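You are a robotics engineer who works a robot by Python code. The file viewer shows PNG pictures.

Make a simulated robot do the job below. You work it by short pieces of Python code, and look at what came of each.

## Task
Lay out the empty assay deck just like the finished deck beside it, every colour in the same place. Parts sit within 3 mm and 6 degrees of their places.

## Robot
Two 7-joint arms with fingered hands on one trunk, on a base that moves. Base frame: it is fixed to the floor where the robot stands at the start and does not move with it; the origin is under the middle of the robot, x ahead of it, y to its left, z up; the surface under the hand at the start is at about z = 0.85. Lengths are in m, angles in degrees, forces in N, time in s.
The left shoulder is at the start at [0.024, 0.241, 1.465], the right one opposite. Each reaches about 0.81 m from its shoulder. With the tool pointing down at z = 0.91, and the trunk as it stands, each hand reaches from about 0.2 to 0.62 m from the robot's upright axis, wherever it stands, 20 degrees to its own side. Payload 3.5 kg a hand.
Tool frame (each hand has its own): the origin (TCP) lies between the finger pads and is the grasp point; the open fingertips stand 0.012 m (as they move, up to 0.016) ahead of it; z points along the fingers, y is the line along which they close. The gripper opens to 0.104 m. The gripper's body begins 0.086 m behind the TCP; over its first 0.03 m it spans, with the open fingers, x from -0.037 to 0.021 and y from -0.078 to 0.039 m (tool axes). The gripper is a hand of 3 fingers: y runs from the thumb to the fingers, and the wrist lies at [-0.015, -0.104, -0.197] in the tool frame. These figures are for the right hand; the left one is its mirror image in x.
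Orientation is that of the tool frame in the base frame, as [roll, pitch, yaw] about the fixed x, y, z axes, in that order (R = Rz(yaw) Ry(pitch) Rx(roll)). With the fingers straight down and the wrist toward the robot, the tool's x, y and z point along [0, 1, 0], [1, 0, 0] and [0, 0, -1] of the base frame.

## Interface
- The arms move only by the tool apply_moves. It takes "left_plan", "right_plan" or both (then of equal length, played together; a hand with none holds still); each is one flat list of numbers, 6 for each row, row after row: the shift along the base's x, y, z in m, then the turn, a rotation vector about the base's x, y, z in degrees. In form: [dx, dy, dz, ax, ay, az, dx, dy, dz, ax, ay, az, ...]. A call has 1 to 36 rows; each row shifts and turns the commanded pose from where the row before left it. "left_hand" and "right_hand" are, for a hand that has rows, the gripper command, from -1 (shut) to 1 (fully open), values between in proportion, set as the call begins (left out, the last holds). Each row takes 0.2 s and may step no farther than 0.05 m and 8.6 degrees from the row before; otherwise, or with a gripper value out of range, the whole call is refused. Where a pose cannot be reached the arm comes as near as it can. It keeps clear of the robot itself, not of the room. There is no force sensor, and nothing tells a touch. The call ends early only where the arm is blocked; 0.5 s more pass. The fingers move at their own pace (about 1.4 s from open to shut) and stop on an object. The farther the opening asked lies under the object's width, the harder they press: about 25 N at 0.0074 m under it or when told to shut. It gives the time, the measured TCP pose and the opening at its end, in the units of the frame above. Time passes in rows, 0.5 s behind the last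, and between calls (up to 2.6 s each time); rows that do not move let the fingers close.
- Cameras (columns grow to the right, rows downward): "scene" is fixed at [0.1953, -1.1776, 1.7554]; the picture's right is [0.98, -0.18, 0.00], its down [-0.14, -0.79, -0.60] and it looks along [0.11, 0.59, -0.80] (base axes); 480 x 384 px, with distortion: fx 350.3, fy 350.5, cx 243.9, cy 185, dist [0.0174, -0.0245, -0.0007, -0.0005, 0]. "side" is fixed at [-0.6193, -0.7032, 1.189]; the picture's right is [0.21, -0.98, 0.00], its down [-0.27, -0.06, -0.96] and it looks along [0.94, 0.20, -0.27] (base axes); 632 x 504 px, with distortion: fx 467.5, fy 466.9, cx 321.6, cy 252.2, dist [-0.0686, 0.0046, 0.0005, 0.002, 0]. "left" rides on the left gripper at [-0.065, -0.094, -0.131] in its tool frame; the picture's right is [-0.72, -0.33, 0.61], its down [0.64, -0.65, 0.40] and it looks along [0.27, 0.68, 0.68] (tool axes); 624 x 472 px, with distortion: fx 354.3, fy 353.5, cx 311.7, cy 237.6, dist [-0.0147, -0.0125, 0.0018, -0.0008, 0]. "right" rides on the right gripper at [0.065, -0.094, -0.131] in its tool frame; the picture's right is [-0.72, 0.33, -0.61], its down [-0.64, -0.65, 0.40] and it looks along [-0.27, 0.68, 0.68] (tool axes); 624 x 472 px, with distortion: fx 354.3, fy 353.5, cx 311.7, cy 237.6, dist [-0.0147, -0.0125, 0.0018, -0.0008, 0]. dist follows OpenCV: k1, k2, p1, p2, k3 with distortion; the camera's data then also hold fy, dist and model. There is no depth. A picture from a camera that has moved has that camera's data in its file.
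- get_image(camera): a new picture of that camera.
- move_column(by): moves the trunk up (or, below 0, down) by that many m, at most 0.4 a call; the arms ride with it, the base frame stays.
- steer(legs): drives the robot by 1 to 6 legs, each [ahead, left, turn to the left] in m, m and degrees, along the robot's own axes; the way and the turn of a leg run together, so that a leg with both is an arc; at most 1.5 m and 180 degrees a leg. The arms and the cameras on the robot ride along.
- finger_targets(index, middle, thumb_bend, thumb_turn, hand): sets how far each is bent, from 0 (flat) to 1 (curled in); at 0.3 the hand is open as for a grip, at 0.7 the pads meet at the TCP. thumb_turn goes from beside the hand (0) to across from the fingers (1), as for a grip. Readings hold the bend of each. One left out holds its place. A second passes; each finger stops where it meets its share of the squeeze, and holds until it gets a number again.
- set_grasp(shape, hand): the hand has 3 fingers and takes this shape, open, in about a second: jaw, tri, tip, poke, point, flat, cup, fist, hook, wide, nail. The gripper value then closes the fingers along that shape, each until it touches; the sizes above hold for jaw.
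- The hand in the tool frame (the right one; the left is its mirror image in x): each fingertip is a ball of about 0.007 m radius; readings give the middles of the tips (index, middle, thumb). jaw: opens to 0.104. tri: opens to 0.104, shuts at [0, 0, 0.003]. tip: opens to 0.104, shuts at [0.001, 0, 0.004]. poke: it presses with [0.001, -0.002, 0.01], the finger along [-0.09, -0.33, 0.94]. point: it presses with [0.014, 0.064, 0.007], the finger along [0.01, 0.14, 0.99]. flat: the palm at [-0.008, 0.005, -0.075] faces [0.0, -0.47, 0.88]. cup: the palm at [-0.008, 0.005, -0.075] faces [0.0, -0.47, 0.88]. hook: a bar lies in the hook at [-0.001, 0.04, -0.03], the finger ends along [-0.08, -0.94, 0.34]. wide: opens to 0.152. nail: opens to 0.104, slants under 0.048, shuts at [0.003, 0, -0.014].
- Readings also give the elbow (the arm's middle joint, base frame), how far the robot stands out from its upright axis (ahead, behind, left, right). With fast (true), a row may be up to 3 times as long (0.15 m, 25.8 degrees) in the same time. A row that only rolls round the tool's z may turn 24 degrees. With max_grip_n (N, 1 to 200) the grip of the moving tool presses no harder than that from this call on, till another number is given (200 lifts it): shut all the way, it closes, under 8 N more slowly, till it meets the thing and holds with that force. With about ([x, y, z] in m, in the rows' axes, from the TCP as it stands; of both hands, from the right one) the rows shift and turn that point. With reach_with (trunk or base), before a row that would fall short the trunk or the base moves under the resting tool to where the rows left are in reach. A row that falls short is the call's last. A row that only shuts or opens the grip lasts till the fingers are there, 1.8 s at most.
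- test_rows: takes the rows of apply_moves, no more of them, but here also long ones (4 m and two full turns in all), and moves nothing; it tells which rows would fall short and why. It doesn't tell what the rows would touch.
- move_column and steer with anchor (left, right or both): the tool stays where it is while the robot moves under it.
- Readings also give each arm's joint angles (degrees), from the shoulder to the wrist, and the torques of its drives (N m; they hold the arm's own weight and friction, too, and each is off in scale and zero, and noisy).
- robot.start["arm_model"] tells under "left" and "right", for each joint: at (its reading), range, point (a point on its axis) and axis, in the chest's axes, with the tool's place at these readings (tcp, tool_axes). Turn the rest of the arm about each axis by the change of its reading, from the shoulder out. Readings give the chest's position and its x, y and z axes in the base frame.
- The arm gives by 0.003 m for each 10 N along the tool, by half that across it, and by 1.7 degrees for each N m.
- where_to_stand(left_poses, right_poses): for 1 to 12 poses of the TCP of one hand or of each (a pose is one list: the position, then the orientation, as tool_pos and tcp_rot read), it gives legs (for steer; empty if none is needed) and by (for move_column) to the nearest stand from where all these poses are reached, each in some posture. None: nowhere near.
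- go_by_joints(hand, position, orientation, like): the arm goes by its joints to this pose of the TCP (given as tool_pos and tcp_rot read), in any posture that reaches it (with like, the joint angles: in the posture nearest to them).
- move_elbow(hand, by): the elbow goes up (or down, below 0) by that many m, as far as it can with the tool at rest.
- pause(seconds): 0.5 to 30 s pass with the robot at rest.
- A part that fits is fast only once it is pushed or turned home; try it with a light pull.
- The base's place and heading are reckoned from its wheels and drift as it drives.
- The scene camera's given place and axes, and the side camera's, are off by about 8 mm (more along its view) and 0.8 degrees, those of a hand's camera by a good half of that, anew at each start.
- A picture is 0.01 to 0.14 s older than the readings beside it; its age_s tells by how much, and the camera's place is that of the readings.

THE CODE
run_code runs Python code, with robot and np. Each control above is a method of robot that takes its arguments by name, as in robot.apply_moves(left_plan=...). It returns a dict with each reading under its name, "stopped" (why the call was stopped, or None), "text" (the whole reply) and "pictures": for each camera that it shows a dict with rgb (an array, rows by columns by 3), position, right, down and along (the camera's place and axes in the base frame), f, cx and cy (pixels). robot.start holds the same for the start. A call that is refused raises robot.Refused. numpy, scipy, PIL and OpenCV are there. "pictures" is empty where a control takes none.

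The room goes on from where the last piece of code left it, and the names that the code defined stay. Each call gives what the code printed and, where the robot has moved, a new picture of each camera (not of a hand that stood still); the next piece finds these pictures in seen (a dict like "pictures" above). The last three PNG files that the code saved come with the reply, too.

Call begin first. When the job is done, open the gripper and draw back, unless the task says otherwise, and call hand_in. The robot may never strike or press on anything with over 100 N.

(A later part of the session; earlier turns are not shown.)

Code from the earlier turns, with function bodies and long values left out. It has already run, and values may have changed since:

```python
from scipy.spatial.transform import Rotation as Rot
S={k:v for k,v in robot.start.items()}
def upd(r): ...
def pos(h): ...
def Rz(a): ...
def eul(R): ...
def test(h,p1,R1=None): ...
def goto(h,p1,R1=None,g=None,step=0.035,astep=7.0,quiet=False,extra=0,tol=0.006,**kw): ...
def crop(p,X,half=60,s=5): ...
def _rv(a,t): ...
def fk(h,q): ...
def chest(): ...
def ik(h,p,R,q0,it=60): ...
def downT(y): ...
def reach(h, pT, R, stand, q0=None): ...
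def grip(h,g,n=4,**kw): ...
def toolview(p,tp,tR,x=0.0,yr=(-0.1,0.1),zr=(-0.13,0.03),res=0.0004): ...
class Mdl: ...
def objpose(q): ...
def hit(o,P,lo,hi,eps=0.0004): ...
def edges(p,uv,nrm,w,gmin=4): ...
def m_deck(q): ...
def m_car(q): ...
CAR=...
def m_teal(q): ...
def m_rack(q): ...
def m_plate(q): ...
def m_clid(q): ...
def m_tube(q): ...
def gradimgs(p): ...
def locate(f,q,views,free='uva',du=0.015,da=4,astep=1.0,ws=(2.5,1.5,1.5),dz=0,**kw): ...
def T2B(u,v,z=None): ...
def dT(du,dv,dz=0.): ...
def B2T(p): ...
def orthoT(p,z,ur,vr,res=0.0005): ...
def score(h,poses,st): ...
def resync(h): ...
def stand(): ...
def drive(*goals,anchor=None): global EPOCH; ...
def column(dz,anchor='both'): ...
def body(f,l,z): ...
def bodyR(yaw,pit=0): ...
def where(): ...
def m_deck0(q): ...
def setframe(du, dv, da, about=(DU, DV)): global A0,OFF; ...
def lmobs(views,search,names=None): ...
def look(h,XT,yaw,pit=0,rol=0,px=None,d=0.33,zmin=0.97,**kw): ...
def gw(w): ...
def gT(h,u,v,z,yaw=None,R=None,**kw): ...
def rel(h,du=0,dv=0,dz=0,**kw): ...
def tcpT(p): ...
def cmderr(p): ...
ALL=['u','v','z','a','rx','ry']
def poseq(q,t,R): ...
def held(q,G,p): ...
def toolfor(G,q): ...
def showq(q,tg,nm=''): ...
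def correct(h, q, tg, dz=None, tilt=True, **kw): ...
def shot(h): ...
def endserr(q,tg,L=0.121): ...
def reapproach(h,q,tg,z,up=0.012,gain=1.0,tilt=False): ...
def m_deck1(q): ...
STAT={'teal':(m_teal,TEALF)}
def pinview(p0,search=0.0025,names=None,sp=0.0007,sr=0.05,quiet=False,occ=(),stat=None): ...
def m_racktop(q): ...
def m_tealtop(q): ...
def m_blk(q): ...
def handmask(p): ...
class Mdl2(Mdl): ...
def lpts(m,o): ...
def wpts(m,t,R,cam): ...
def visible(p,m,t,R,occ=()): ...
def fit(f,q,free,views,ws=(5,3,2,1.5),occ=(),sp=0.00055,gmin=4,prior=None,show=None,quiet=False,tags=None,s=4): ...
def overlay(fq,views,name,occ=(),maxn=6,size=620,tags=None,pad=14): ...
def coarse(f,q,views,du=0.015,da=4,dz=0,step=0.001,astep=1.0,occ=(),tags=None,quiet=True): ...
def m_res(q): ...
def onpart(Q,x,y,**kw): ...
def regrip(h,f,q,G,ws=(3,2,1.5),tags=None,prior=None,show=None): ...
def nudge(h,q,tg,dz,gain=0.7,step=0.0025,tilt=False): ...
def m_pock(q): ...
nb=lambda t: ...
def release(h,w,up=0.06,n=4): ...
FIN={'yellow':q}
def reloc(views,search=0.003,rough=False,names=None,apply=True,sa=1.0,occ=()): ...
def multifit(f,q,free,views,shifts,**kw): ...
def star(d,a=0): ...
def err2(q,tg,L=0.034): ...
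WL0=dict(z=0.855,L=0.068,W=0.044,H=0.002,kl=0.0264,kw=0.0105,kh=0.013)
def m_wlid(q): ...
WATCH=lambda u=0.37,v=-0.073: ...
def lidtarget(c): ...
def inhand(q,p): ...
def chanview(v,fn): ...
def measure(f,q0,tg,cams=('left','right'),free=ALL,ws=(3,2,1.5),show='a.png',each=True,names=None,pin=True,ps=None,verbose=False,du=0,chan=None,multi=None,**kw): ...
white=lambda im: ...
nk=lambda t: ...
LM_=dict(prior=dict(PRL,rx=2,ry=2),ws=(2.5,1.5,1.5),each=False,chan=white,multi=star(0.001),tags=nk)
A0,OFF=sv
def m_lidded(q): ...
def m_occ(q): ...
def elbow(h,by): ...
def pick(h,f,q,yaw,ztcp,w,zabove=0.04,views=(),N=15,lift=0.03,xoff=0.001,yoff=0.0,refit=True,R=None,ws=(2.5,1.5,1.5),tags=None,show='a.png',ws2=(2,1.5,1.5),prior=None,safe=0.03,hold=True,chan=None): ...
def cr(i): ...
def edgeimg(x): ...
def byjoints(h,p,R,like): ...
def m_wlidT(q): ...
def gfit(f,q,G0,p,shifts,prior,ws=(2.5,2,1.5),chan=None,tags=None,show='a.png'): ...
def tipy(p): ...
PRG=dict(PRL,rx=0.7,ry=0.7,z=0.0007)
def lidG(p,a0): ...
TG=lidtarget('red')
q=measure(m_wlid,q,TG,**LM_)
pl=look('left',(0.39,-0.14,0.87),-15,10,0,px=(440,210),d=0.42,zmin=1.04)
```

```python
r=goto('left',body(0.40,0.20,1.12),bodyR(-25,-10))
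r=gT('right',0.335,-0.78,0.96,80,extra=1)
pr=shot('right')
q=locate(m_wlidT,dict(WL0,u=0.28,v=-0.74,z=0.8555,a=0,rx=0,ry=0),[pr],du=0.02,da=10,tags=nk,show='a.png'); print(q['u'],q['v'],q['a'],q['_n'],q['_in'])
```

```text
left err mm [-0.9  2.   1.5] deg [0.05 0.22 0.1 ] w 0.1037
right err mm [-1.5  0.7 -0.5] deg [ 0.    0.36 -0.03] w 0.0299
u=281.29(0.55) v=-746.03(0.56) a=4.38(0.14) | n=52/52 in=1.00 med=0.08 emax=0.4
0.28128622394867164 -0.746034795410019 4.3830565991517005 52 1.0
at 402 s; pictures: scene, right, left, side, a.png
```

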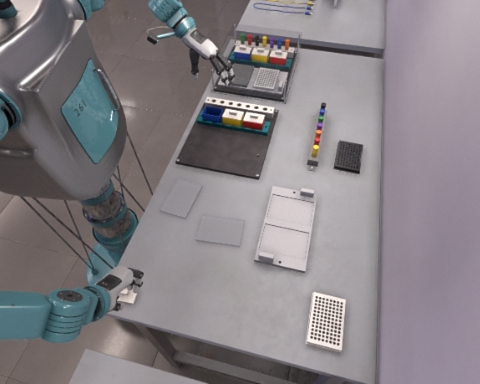

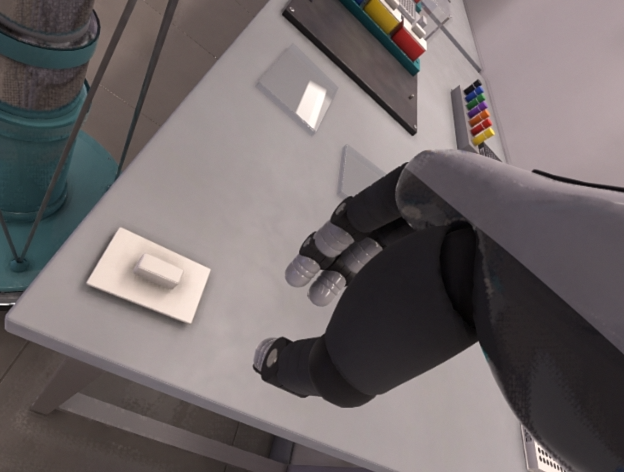

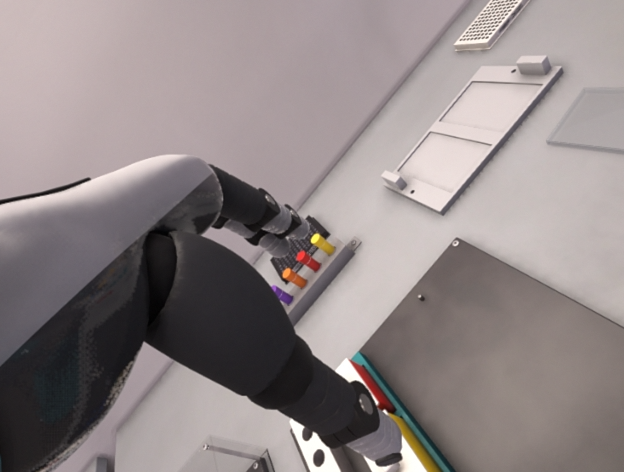

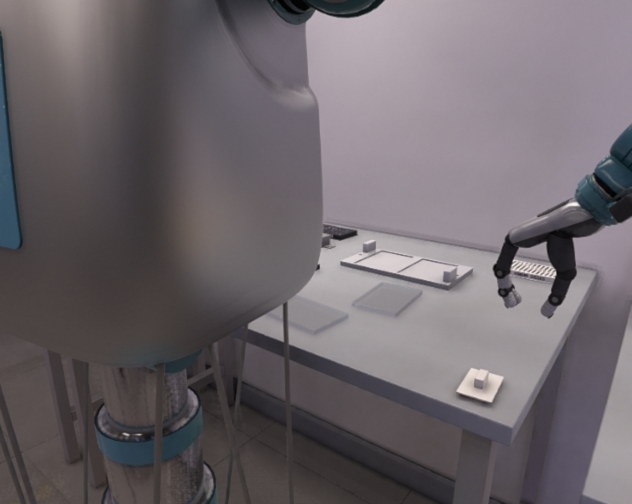

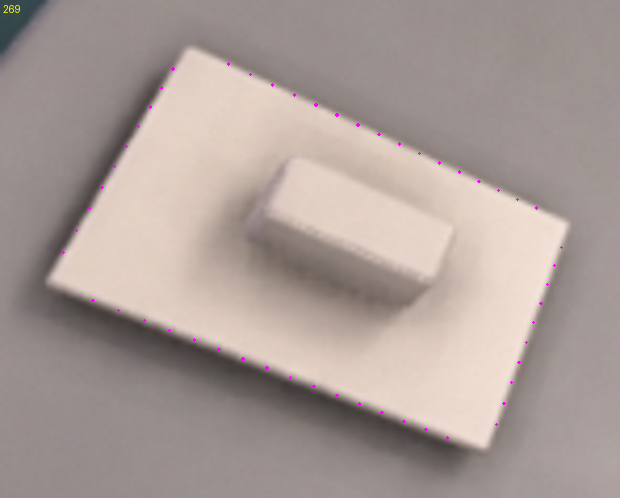

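```python
res=pick('right',m_wlid,q,90,0.8685,0.030,zabove=0.025,N=10,xoff=0.002,refit=False,hold=False)
if res:
    pp=shot('right'); G=lidG(pp,0)
```

```text
cmd err [-0.4  0.9 -1.2] [ 0.3 -0.3  0.5] w 0.03
shut 0.0172 [[0.0062, 0.0166, 0.0041], [-0.0117, 0.0092, 0.0031], [0.0002, -0.0185, 0.0026]]
lifted w 0.0145 centre -0.002
G [-0.7 -1.8 13. ] [179.42, -0.21, -178.6] n 13 0.69
G [-1.3 -2.3 13.4] [179.77, 0.03, 2.29] n 12 0.75
at 408 s; pictures: scene, right, side, a.png, b.png
```

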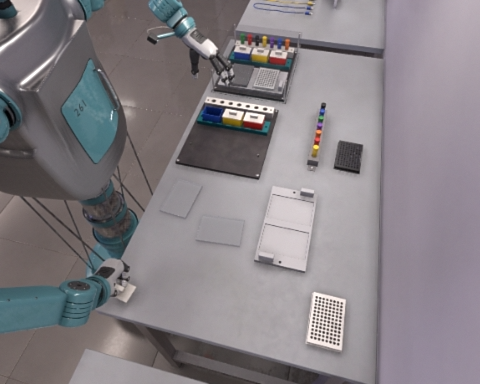

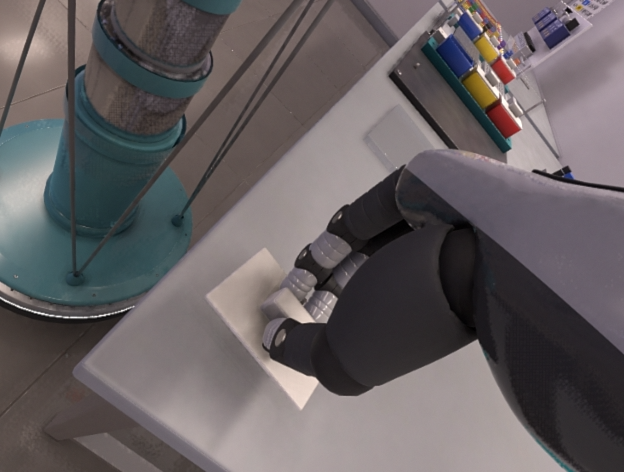

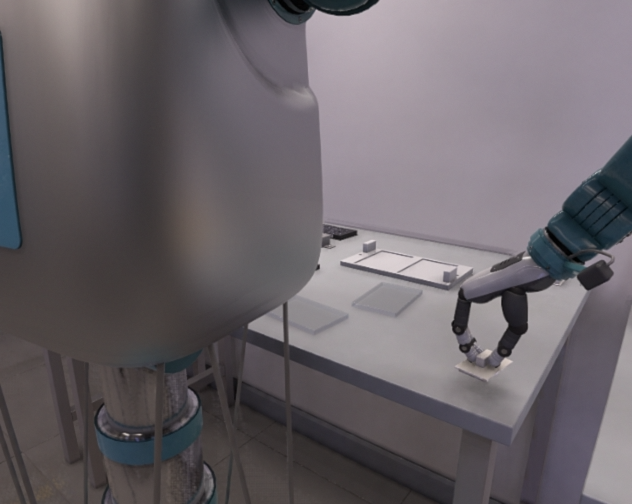

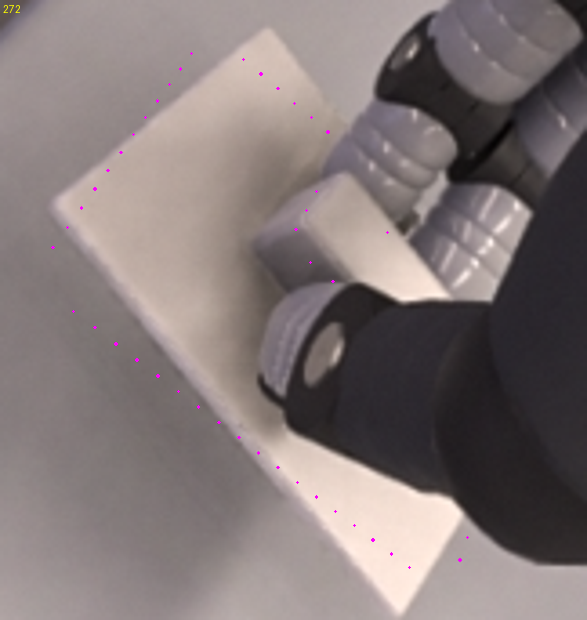

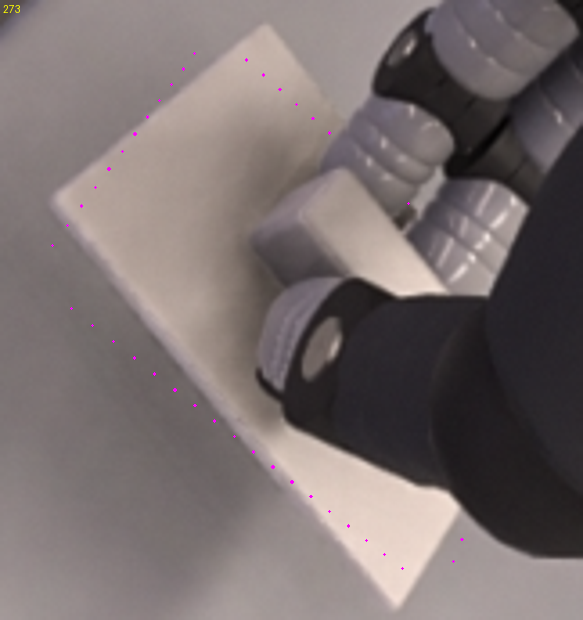

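```python
pp=shot('right'); print(pp['tips'],S['right_grip_width'])
best=[]
for a0 in (-26,-22,-18,-14,14,18,22,26):
    G0=(np.array([-0.002,tipy(pp),0.0135]),Rot.from_euler('xyz',[180,0,a0],degrees=True))
    q2=multifit(m_wlid,held(WL0|{'a':0},G0,pp),ALL,[chanview(pp,white)],star(0.0012,2),ws=(2.5,2,1.5),prior=PRG,tags=nk); best.append((q2['_n']*q2['_in'],a0,inhand(q2,pp)))
    print(a0,q2['_n'],round(q2['_in'],2),np.round(best[-1][2][0]*1000,1),eul(best[-1][2][1]))
G=max(best,key=lambda b:b[0])[2]
G=gfit(m_wlid,WL0|{'a':0},G,pp,star(0.0012,2),PRG,chan=white,tags=nk,show='b.png')
```

```text
[[ 0.005   0.012   0.0022]
 [-0.0112  0.0068  0.0032]
 [ 0.0009 -0.0135  0.0021]] 0.0145
-26 6 1.0 [ 0.4 -2.  13.4] [179.89, 0.1, -24.94]
-22 8 0.88 [-2.8 -1.7 13.3] [179.86, 0.08, -21.14]
-18 9 0.78 [-1.6 -2.1 14.1] [-179.63, -0.17, -16.41]
-14 9 0.78 [-1.6 -2.1 14.1] [-179.62, -0.15, -16.41]
14 35 1.0 [-1.3 -1.7 13.2] [179.71, 0.64, 14.38]
18 35 0.97 [-1.3 -1.6 13.2] [179.71, 0.48, 14.51]
22 34 0.97 [-1.3 -1.6 13.3] [179.7, 0.32, 14.61]
26 26 0.58 [-1.9 -1.9 13. ] [-179.83, -0.17, 19.97]
G [-1.3 -1.7 13.1] [179.72, 0.87, 14.3] n 34 1.0
at 408 s; pictures: b.png
```

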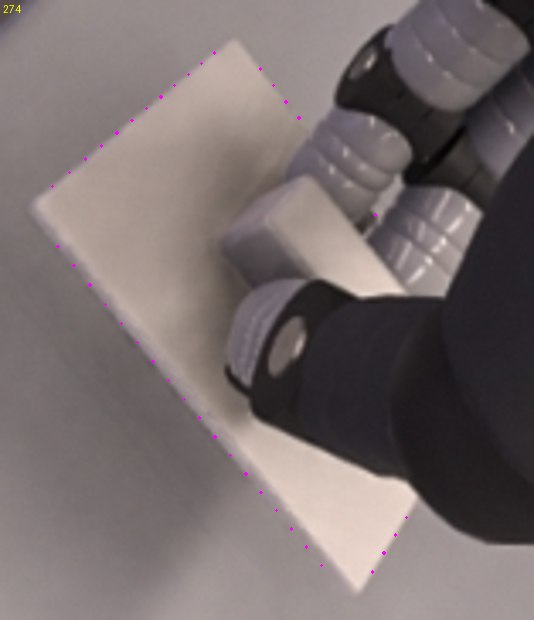

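```python
upd(robot.pause(seconds=4)); pp=shot('right'); print(pp['tips'],S['right_grip_width'])
G=gfit(m_wlid,WL0|{'a':0},G,pp,star(0.0012,2),PRG,chan=white,tags=nk,show='b.png')
TG=lidtarget('blue'); TG['a']+=180
p,R=toolfor(G,TG); y=(Rz(-A0)*R).apply([0,1,0]); yaw=np.degrees(np.arctan2(y[1],y[0])); print(B2T(p),yaw)
for st in [(0,0.03,22,-0.14),(0,0.05,10,-0.14),(0,0.1,10,-0.14),(0,0.05,30,-0.14),(0,0.0,30,-0.14),(0,0.1,20,-0.14),(0,0.15,10,-0.14)]:
    print(st,score('right',[((0.316,-0.073,0.925),yaw),((0.316,-0.073,0.98),yaw)],st))
```

```text
[[ 0.0061  0.0109  0.0029]
 [-0.0109  0.0076  0.005 ]
 [ 0.0004 -0.0141  0.0022]] 0.0113
G [-1.3 -2.5 13.7] [180.0, 1.23, 12.41] n 35 1.0
[ 0.31365996 -0.07087682  0.92466842] 102.54579519781078
(0, 0.03, 22, -0.14) [19. 11.]
(0, 0.05, 10, -0.14) [28. 21.]
(0, 0.1, 10, -0.14) [28. 21.]
(0, 0.05, 30, -0.14) [14.  6.]
(0, 0.0, 30, -0.14) [14.  6.]
(0, 0.1, 20, -0.14) [21. 14.]
(0, 0.15, 10, -0.14) [30. 24.]
at 412 s; pictures: scene, side, b.png
```

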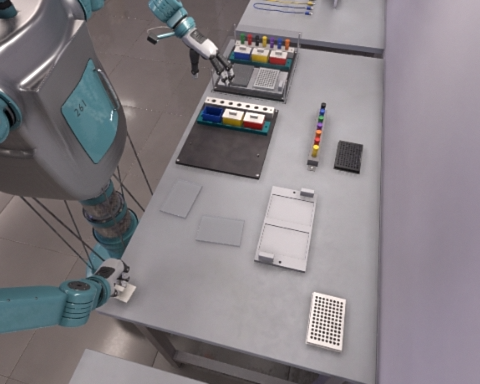

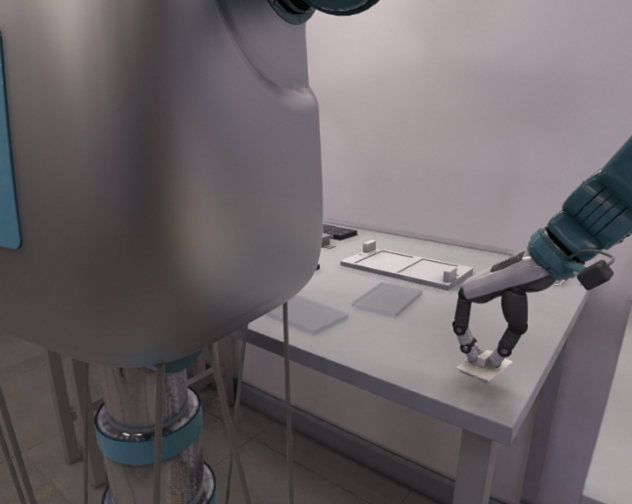

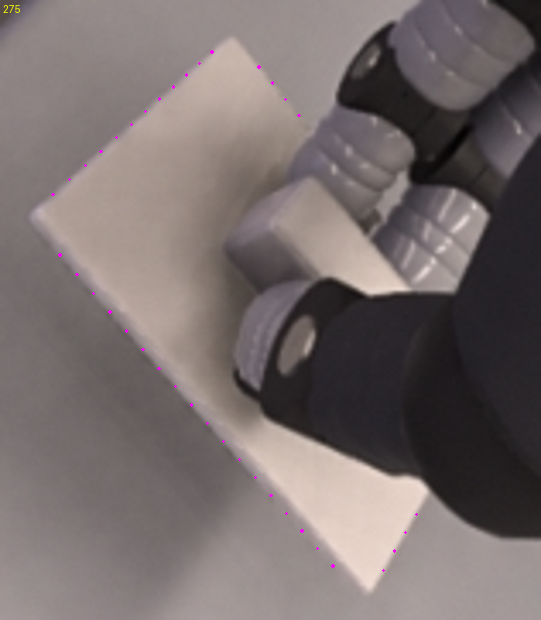

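```python
rel('right',dz=0.06,step=0.02,quiet=True)
r=gT('right',0.37,-0.70,0.99,85,step=0.025)
drive((0,0.08,14))
print(B2T(pos('right')),B2T(pos('left')),S['right_joint angles'],S['right_grip_width'])
pl=look('left',(0.34,-0.073,0.88),-25,10,0,px=(470,190),d=0.42,zmin=1.04)
pr=shot('right')
reloc([pl,pr],rough=True)
print(B2T(pos('right')),B2T(pos('left')))
G=gfit(m_wlid,WL0|{'a':0},G,pr,star(0.0012,3),PRG,chan=white,tags=nk,show='b.png')
```

```text
right err mm [-0.5 -3.4 -1.7] deg [ 0.01  0.22 -0.13] w 0.0112
stand [ 6.0000e-03  8.9000e-02  1.3468e+01 -1.4200e-01] 
[ 0.38648337 -0.15457345  0.9892    ] [0.34428855 0.37955397 1.1192    ] [44.2, 88.3, -68.3, 117.0, 112.0, -44.3, -64.8] 0.0112
not reachable [0.294 0.078 1.113] left hand would fall short: row 2 (row 2: joint 4 at its end (1 is at the shoulder); short by 0.02 m and 1.0 degrees; another posture of the arm reaches the last pose; with reach_with the robot looks for a place from which the rows are in reach)
Traceback (most recent call last):
  File "code99", line 7, in <module>
    reloc([pl,pr],rough=True)
    ~~~~~^^^^^^^^^^^^^^^^^^^^
  File "code57", line 10, in reloc
    q=coarse(m_all,dict(DECKQ),views,0.021,2.0,step=0.0015,astep=0.5); print('rough',round(q['u']-DU,4),round(q['v']-DV,4),q['a']); setframe(q['u']-DU,q['v']-DV,q['a'])
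  File "code49", line 104, in coarse
    p=cal(p0); p['mask']=handmask(p0); vis=visible(p,m,t,R,occ)
  File "code14", line 4, in cal
    def cal(p): return moved(p,*CAL[p['cam']]) if p['cam'] in CAL and not p.get('fixed') else p
                                                  ~^^^^^^^
TypeError: 'NoneType' object is not subscriptable
at 418 s; pictures: scene, right, left, side
```

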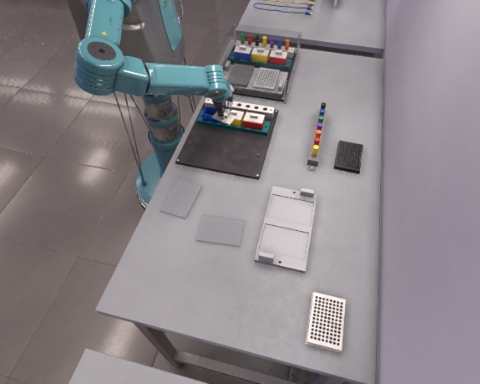

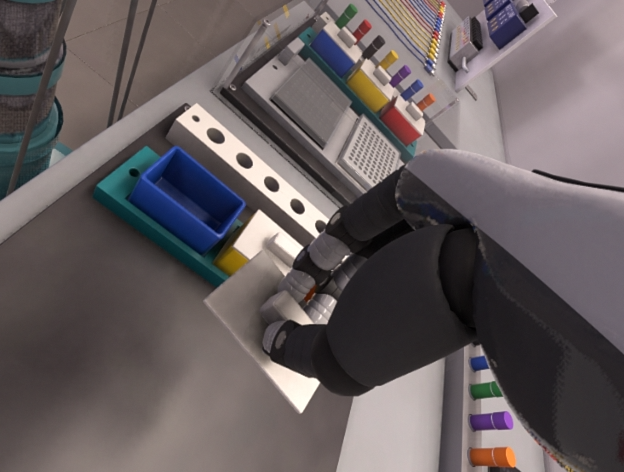

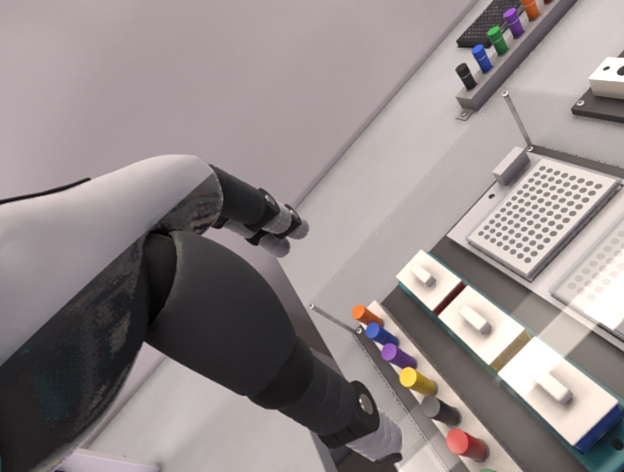

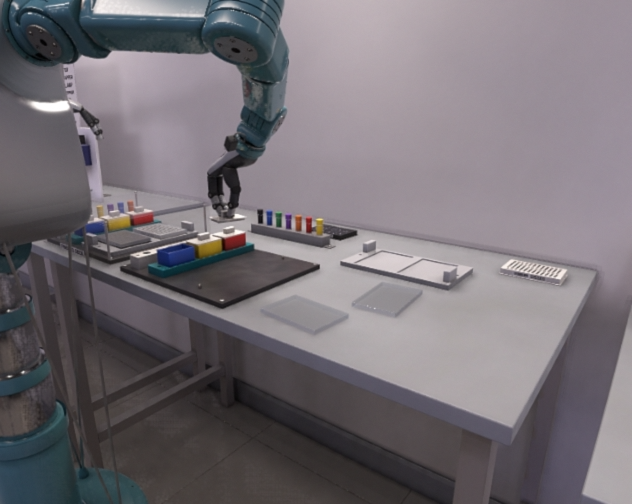

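```python
pl=None
for yw,uu in [(-45,0.34),(-40,0.36),(-35,0.37),(-25,0.39)]:
    pl=look('left',(uu,-0.073,0.88),yw,10,0,px=(470,190),d=0.42,zmin=1.04)
    if pl is not None: print(yw,uu); break
pr=shot('right')
reloc([pl,pr],rough=True)
print(B2T(pos('right')),B2T(pos('left')))
G=gfit(m_wlid,WL0|{'a':0},G,pr,star(0.0012,3),PRG,chan=white,tags=nk,show='b.png')
```

```text
-45 0.34
rough 0.0 0.0045 0.0
reloc [ 0.63 -0.22  0.09] +- [0.43 0.44 0.03] 0eFL:0.3 0cNR:1.0 0fNR:0.6 0eNL:0.5 0pN3:0.8 0pF3:0.8 0eNR:1.0 edges 587 0.33 e [ 0.   0.9  1.  -0.  -0.9 -0.4]
[ 0.38552405 -0.15994971  0.9886    ] [0.3476277 0.0788527 1.1128   ]
G [-1.8 -2.  13.8] [-178.84, 0.08, 13.43] n 39 0.97
at 421 s; pictures: scene, left, side, b.png
```

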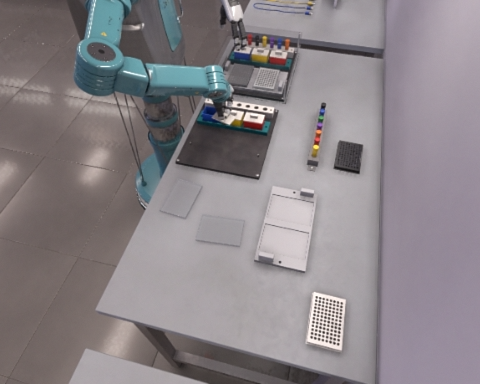

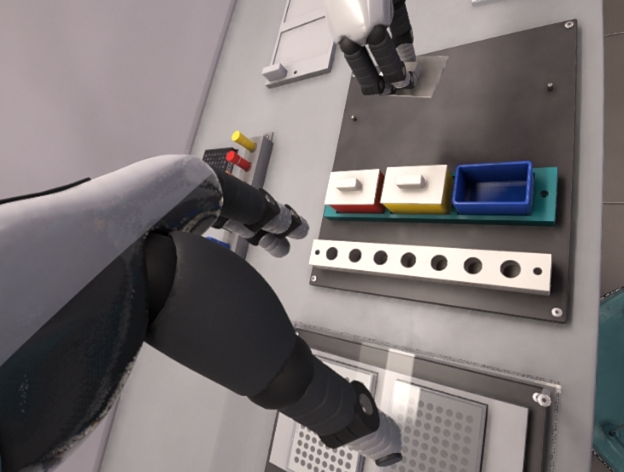

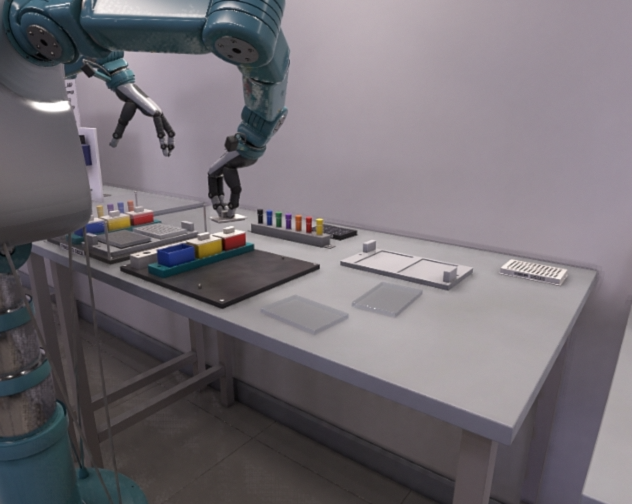

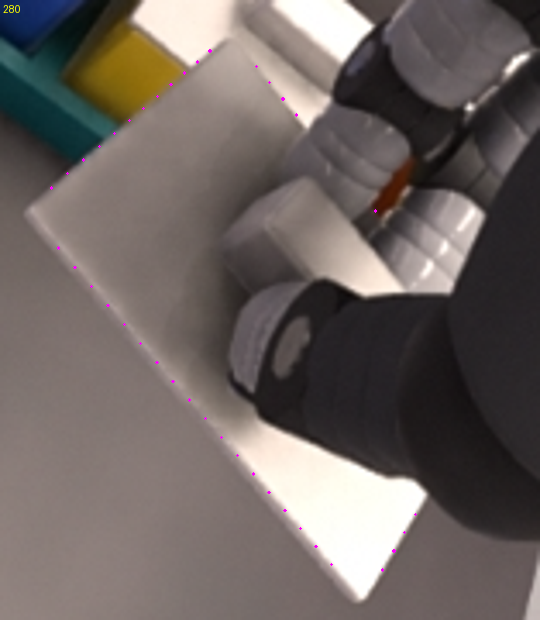

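```python
TG=lidtarget('blue'); TG['a']+=180
p,R=toolfor(G,dict(TG,z=0.945)); t=test('right',[p[0],p[1],0.975],R); print(t)
if 'every' in t:
    r=goto('right',[p[0],p[1],0.975],R,step=0.02)
    p,R=toolfor(G,dict(TG,z=0.924)); r=goto('right',p,R,step=0.01,extra=1)
    q=measure(m_wlid,dict(TG,z=0.924),TG,**LM_)
```

```text
every row is in reach
right err mm [-1.6 -2.3  0.6] deg [ 0.1   0.03 -0.28] w 0.0112
right err mm [-1.8 -1.7 -0.8] deg [ 0.2   0.01 -0.18] w 0.0112
fit n52 0.92 off mm: du 0.91 dv -2.45 dz 13.22  da -0.45 rx -1.39 ry -1.61
at 423 s; pictures: scene, right, side, a.png
```

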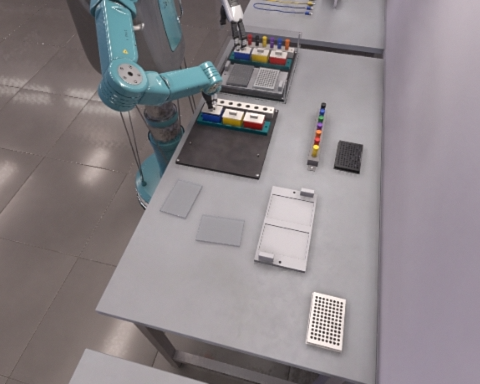

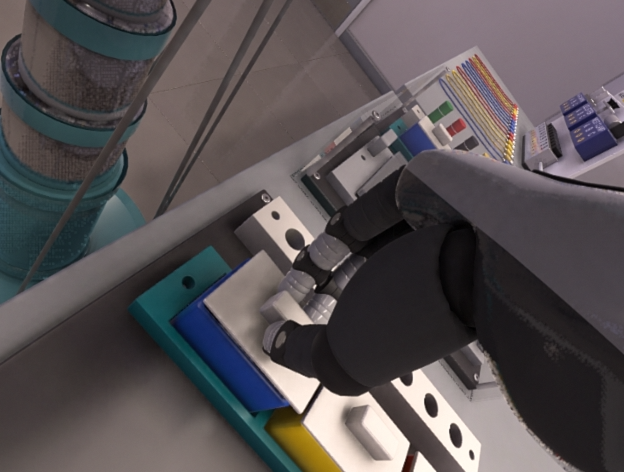

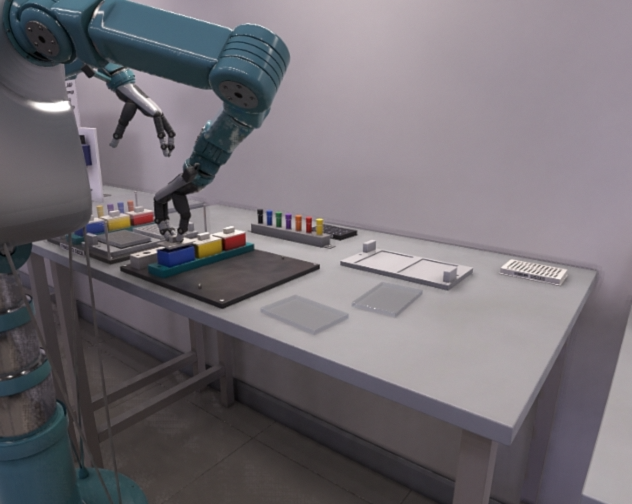

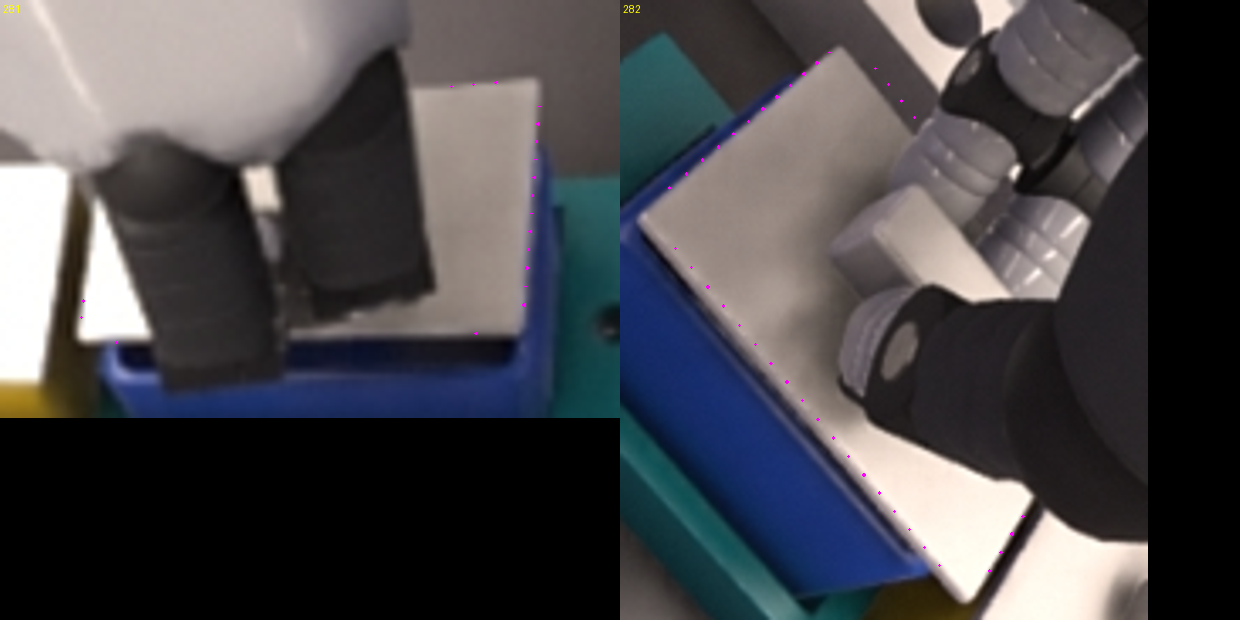

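```python
ps=[shot('left'),shot('right')]; print(cmderr(ps[1]))
LM2=dict(LM_,multi=[{'u':a*0.001,'v':b*0.001,'z':c*0.001} for a in(-1,0,1) for b in (-2,-1,0,1) for c in (-1.5,0)])
q=measure(m_wlid,q,TG,ps=ps,verbose=True,**LM2)
G=gfit(m_wlid,WL0|{'a':0},G,ps[1],star(0.0012,2),PRG,chan=white,tags=nk,show='b.png')
showq(held(WL0|{'a':180},G,ps[1]),TG,'held')
```

```text
(array([ 0.4, -1.9, -1.4]), array([ 0.16,  0.05, -0.17]))
pin left [-0.09 -0.18  0.64  0.04  0.05  0.11] eFL:0.2 cNR:0.8 fNR:0.2 eNL:0.2 pN3:0.4 pF3:0.3 eNR:0.5 edges 244 0.21
pin right [ 0.05  0.52 -0.51  0.03 -0.04  0.04] eNL:0.9 edges 157 0.26
fit n57 0.98 off mm: du 0.84 dv -3.39 dz 12.11  da -0.43 rx -1.05 ry -0.54
G [-1.4 -3.4 12.9] [-179.53, 0.61, 13.72] n 38 1.0
held off mm: du 0.99 dv -3.06 dz 12.15  da -0.45 rx -0.85 ry -0.58
at 423 s; pictures: a.png, b.png
```

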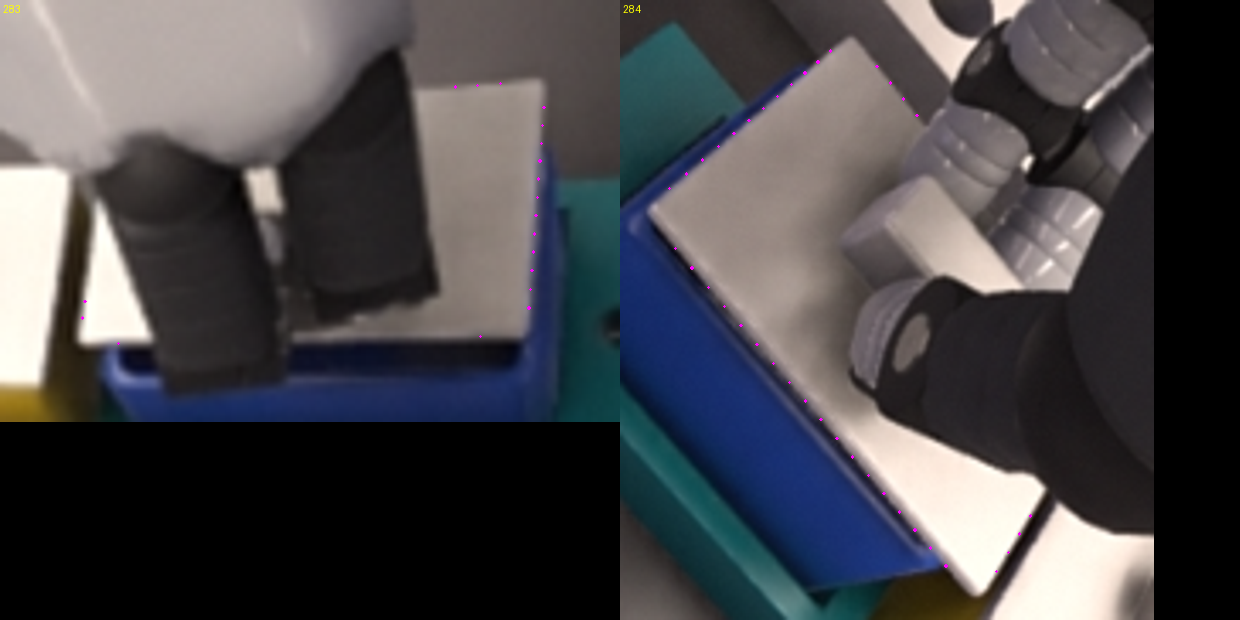

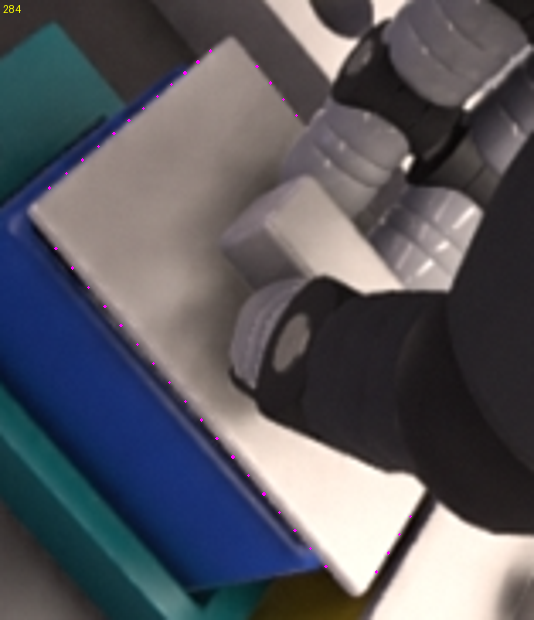

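```python
q1=nudge('right',q,TG,-0.005,gain=0.8,tilt=True)
LM2=dict(LM_,multi=[{'u':a*0.001,'v':b*0.001} for a in(-1,0,1) for b in (-1.2,0,1.2)])
ps=[shot('left'),shot('right')]; print(cmderr(ps[1]))
q=measure(m_wlid,q1,TG,ps=ps,**LM2)
```

```text
(array([ 0.6, -0.9,  0.1]), array([ 0.2 , -0.12, -0.17]))
fit n56 0.98 off mm: du 0.28 dv -0.69 dz 8.32  da -0.15 rx -0.15 ry 0.22
at 424 s; pictures: scene, right, side, a.png
```

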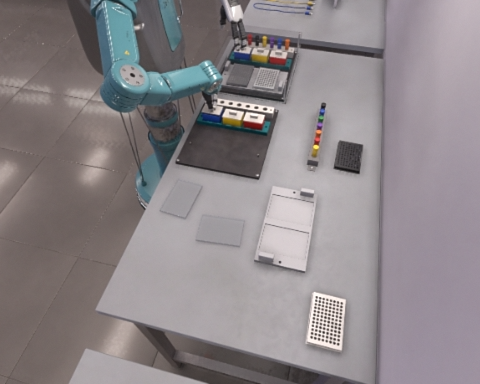

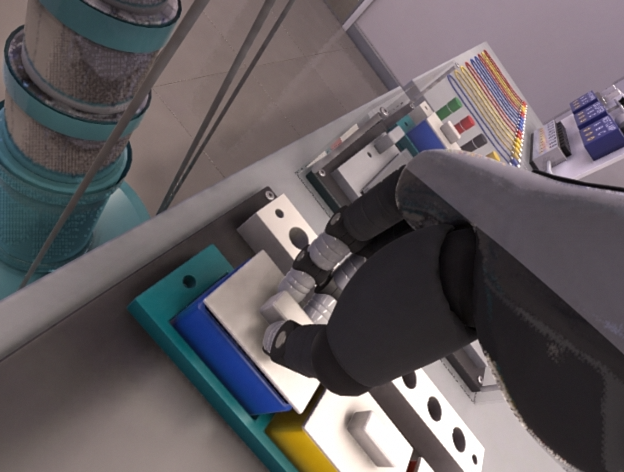

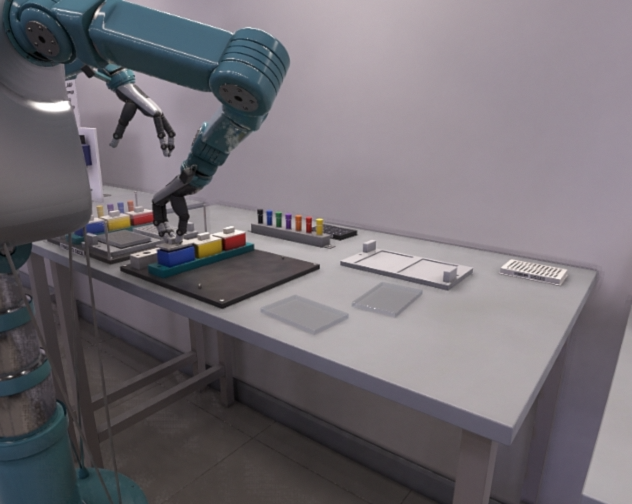

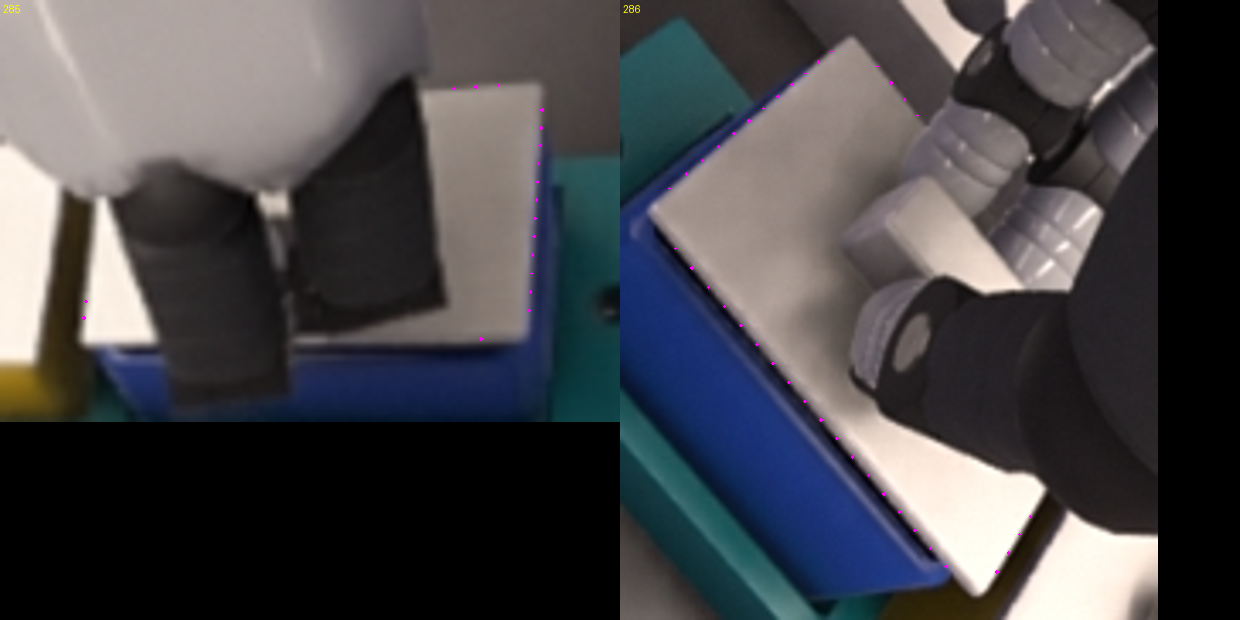

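```python
q1=nudge('right',q,dict(TG,u=TG['u']-0.0002),-0.002,gain=0.8)
ps=[shot('left'),shot('right')]; print(cmderr(ps[1]))
q=measure(m_wlid,q1,TG,ps=ps,**LM2)
if max(err2(q,TG))<0.0008:
    q1=nudge('right',q,TG,0.9118-q['z'],gain=0.4)
    ps=[shot('left'),shot('right')]; print(cmderr(ps[1]))
    q=measure(m_wlid,q1,TG,ps=ps,**LM2)
```

```text
(array([-0. , -3.4,  0.7]), array([ 0.13, -0.2 , -0.23]))
fit n58 1.00 off mm: du 0.25 dv -0.76 dz 6.57  da -0.11 rx -0.17 ry 0.38
at 425 s; pictures: scene, side, a.png
```

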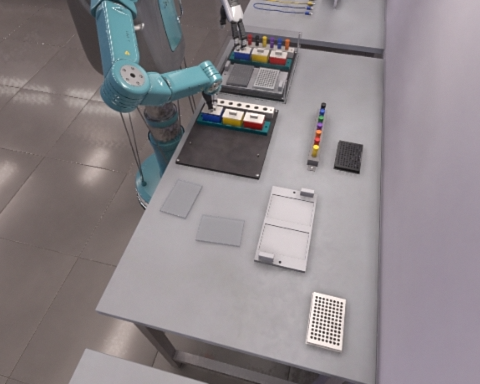

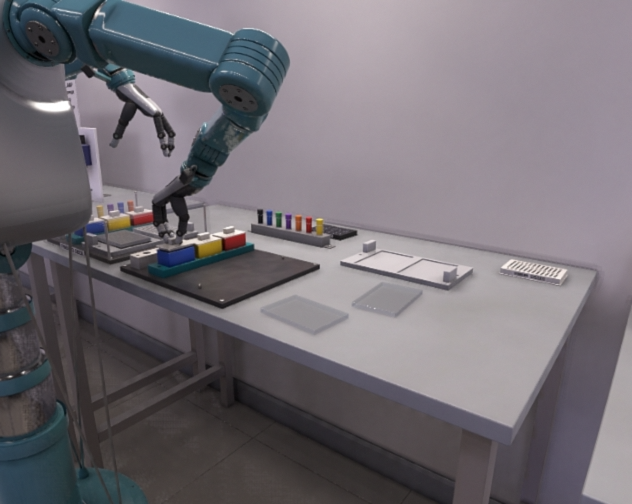

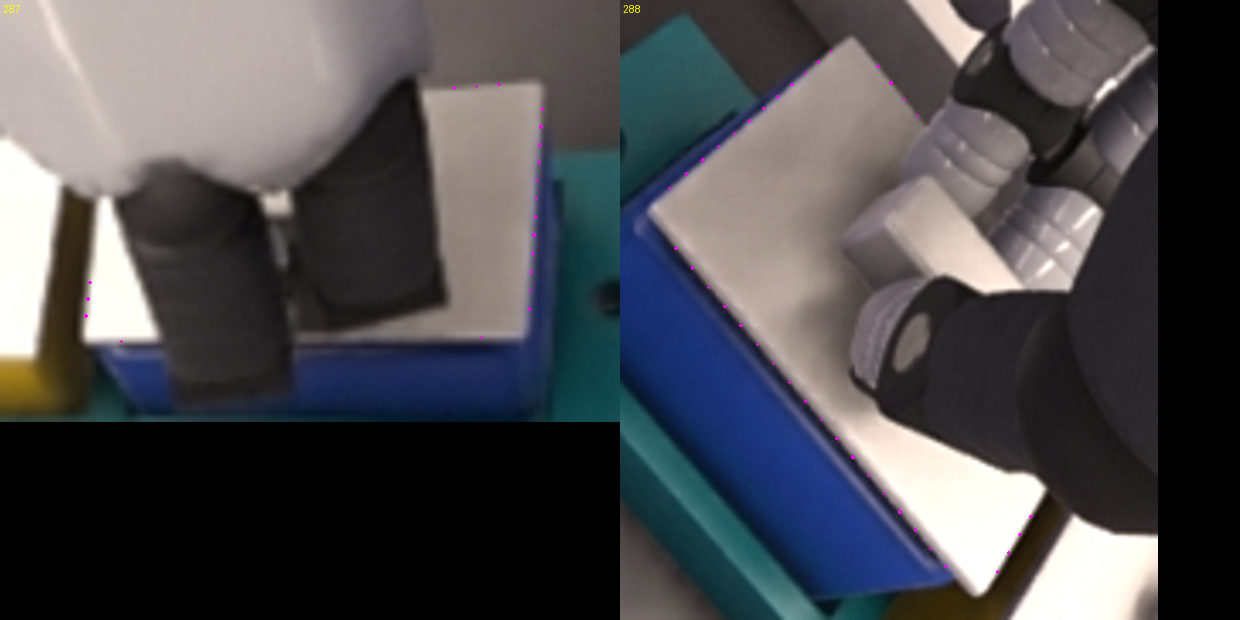

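```python
q1=nudge('right',q,TG,0.9118-q['z'],gain=0.8)
ps=[shot('left'),shot('right')]; print(cmderr(ps[1]))
q=measure(m_wlid,q1,TG,ps=ps,**LM2)
```

```text
(array([-0.2, -2. ,  1.2]), array([ 0.25, -0.19,  0.16]))
fit n58 1.00 off mm: du -1.03 dv 0.32 dz 0.99  da 0.07 rx 0.03 ry 0.01
at 426 s; pictures: scene, right, side, a.png
```

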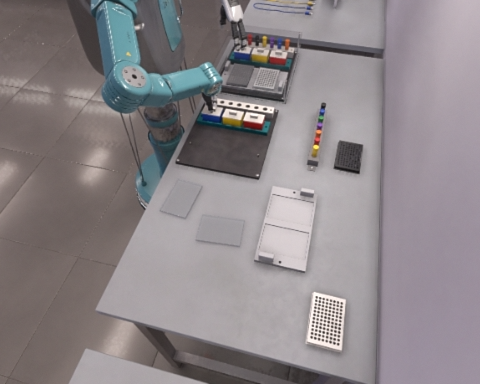

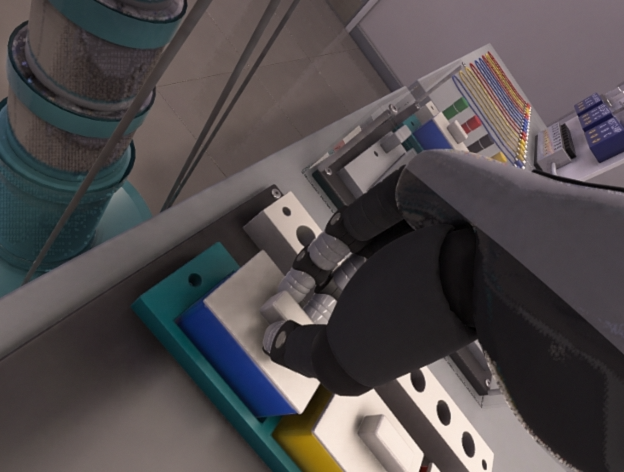

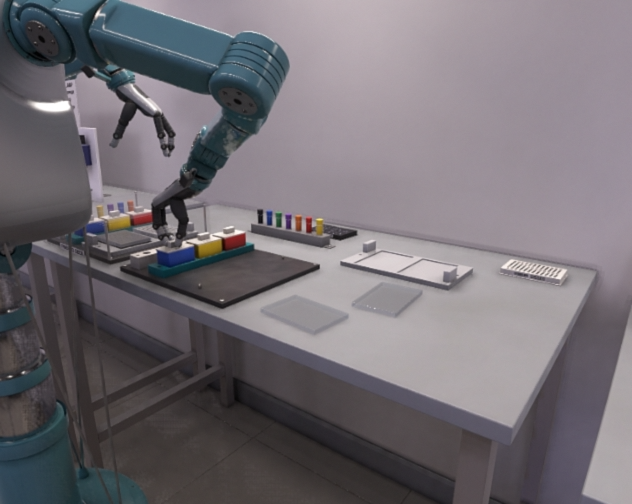

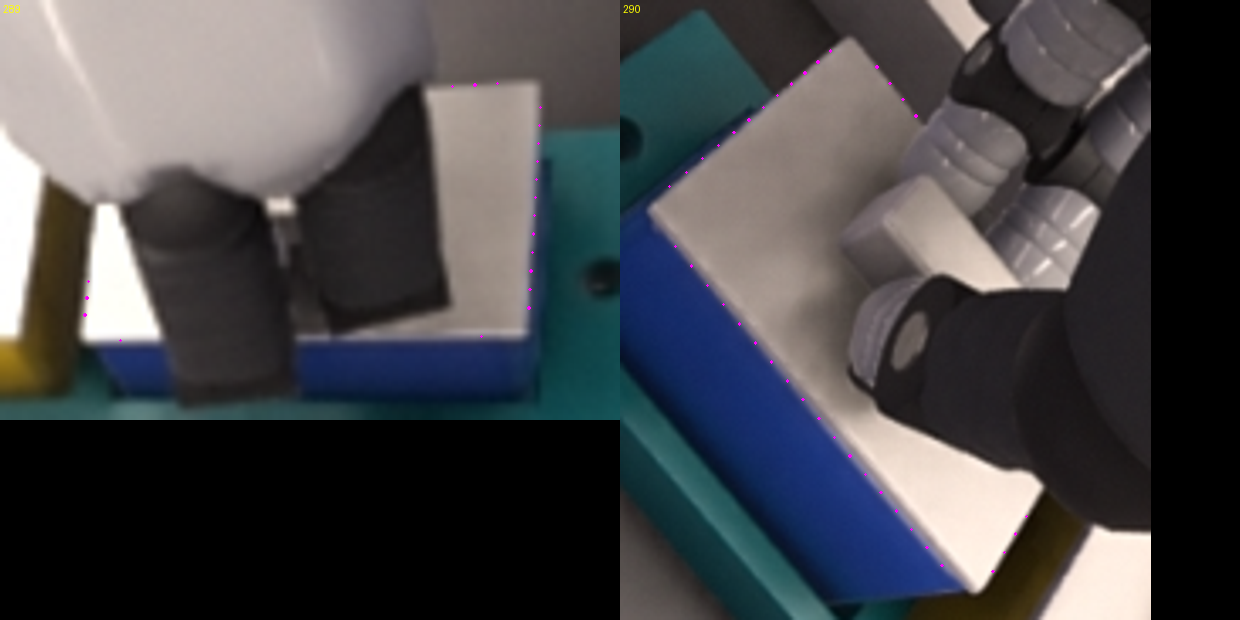

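```python
release('right',0.030,0.05)
r=gT('right',0.37,-0.16,0.99,75)
q=measure(m_wlid,q,TG,**LM2)
FIN['lid_blue']={k:q[k] for k in ALL}
STAT['blue']=(m_occ,dict(u=q['u'],v=q['v'],z=0.867,a=0,L=0.068,W=0.044,H=0.052))
print(CAR)
```

```text
right err mm [-1.7 -3.1 -0.9] deg [-0.13 -0.16 -0.23] w 0.0314
fit n120 1.00 off mm: du -0.99 dv 0.61 dz 1.14  da 0.81 rx -0.56 ry 0.04
{'u': np.float64(0.6581105071013601), 'v': np.float64(-0.4439455135768456), 'z': np.float64(0.8482365905165937), 'a': np.float64(90.01879243530034), 'L': np.float64(0.2618197858244345), 'W': np.float64(0.14223121963367483), 'H': np.float64(0.01148686979230324), 'hx': np.float64(0.1200801117413432), 'hy': np.float64(0.039156997374737365), 'ht': np.float64(0.012761516669187453), 'hl': np.float64(0.04055416873114551), 'hh': np.float64(0.02330591912339654), 'r': np.float64(0.0033524167053298583), 'nx': np.float64(0.05502347532521192), 'nw': np.float64(0.08881746494678477), 'nl': np.float64(0.13062853951513836), '_n': 1114, '_in': 0.9506283662477558, '_e': array([[ 9.33679849e-04, -5.40723287e-04, -1.44748310e-04],
       [-2.41432098e-03, -3.91309808e-04, -2.99172206e-04],
       [-3.80463021e-04,  2.41403048e-04,  5.68138318e-04],
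       [ 2.37355027e-04,  3.24875040e-04,  1.30819755e-04],
       [-5.48318526e-04,  9.27005576e-05,  3.79519146e-04],
       [ 8.76461905e-04,  2.21343270e-04, -6.52897983e-04]])}
at 431 s; pictures: scene, right, side, a.png
```

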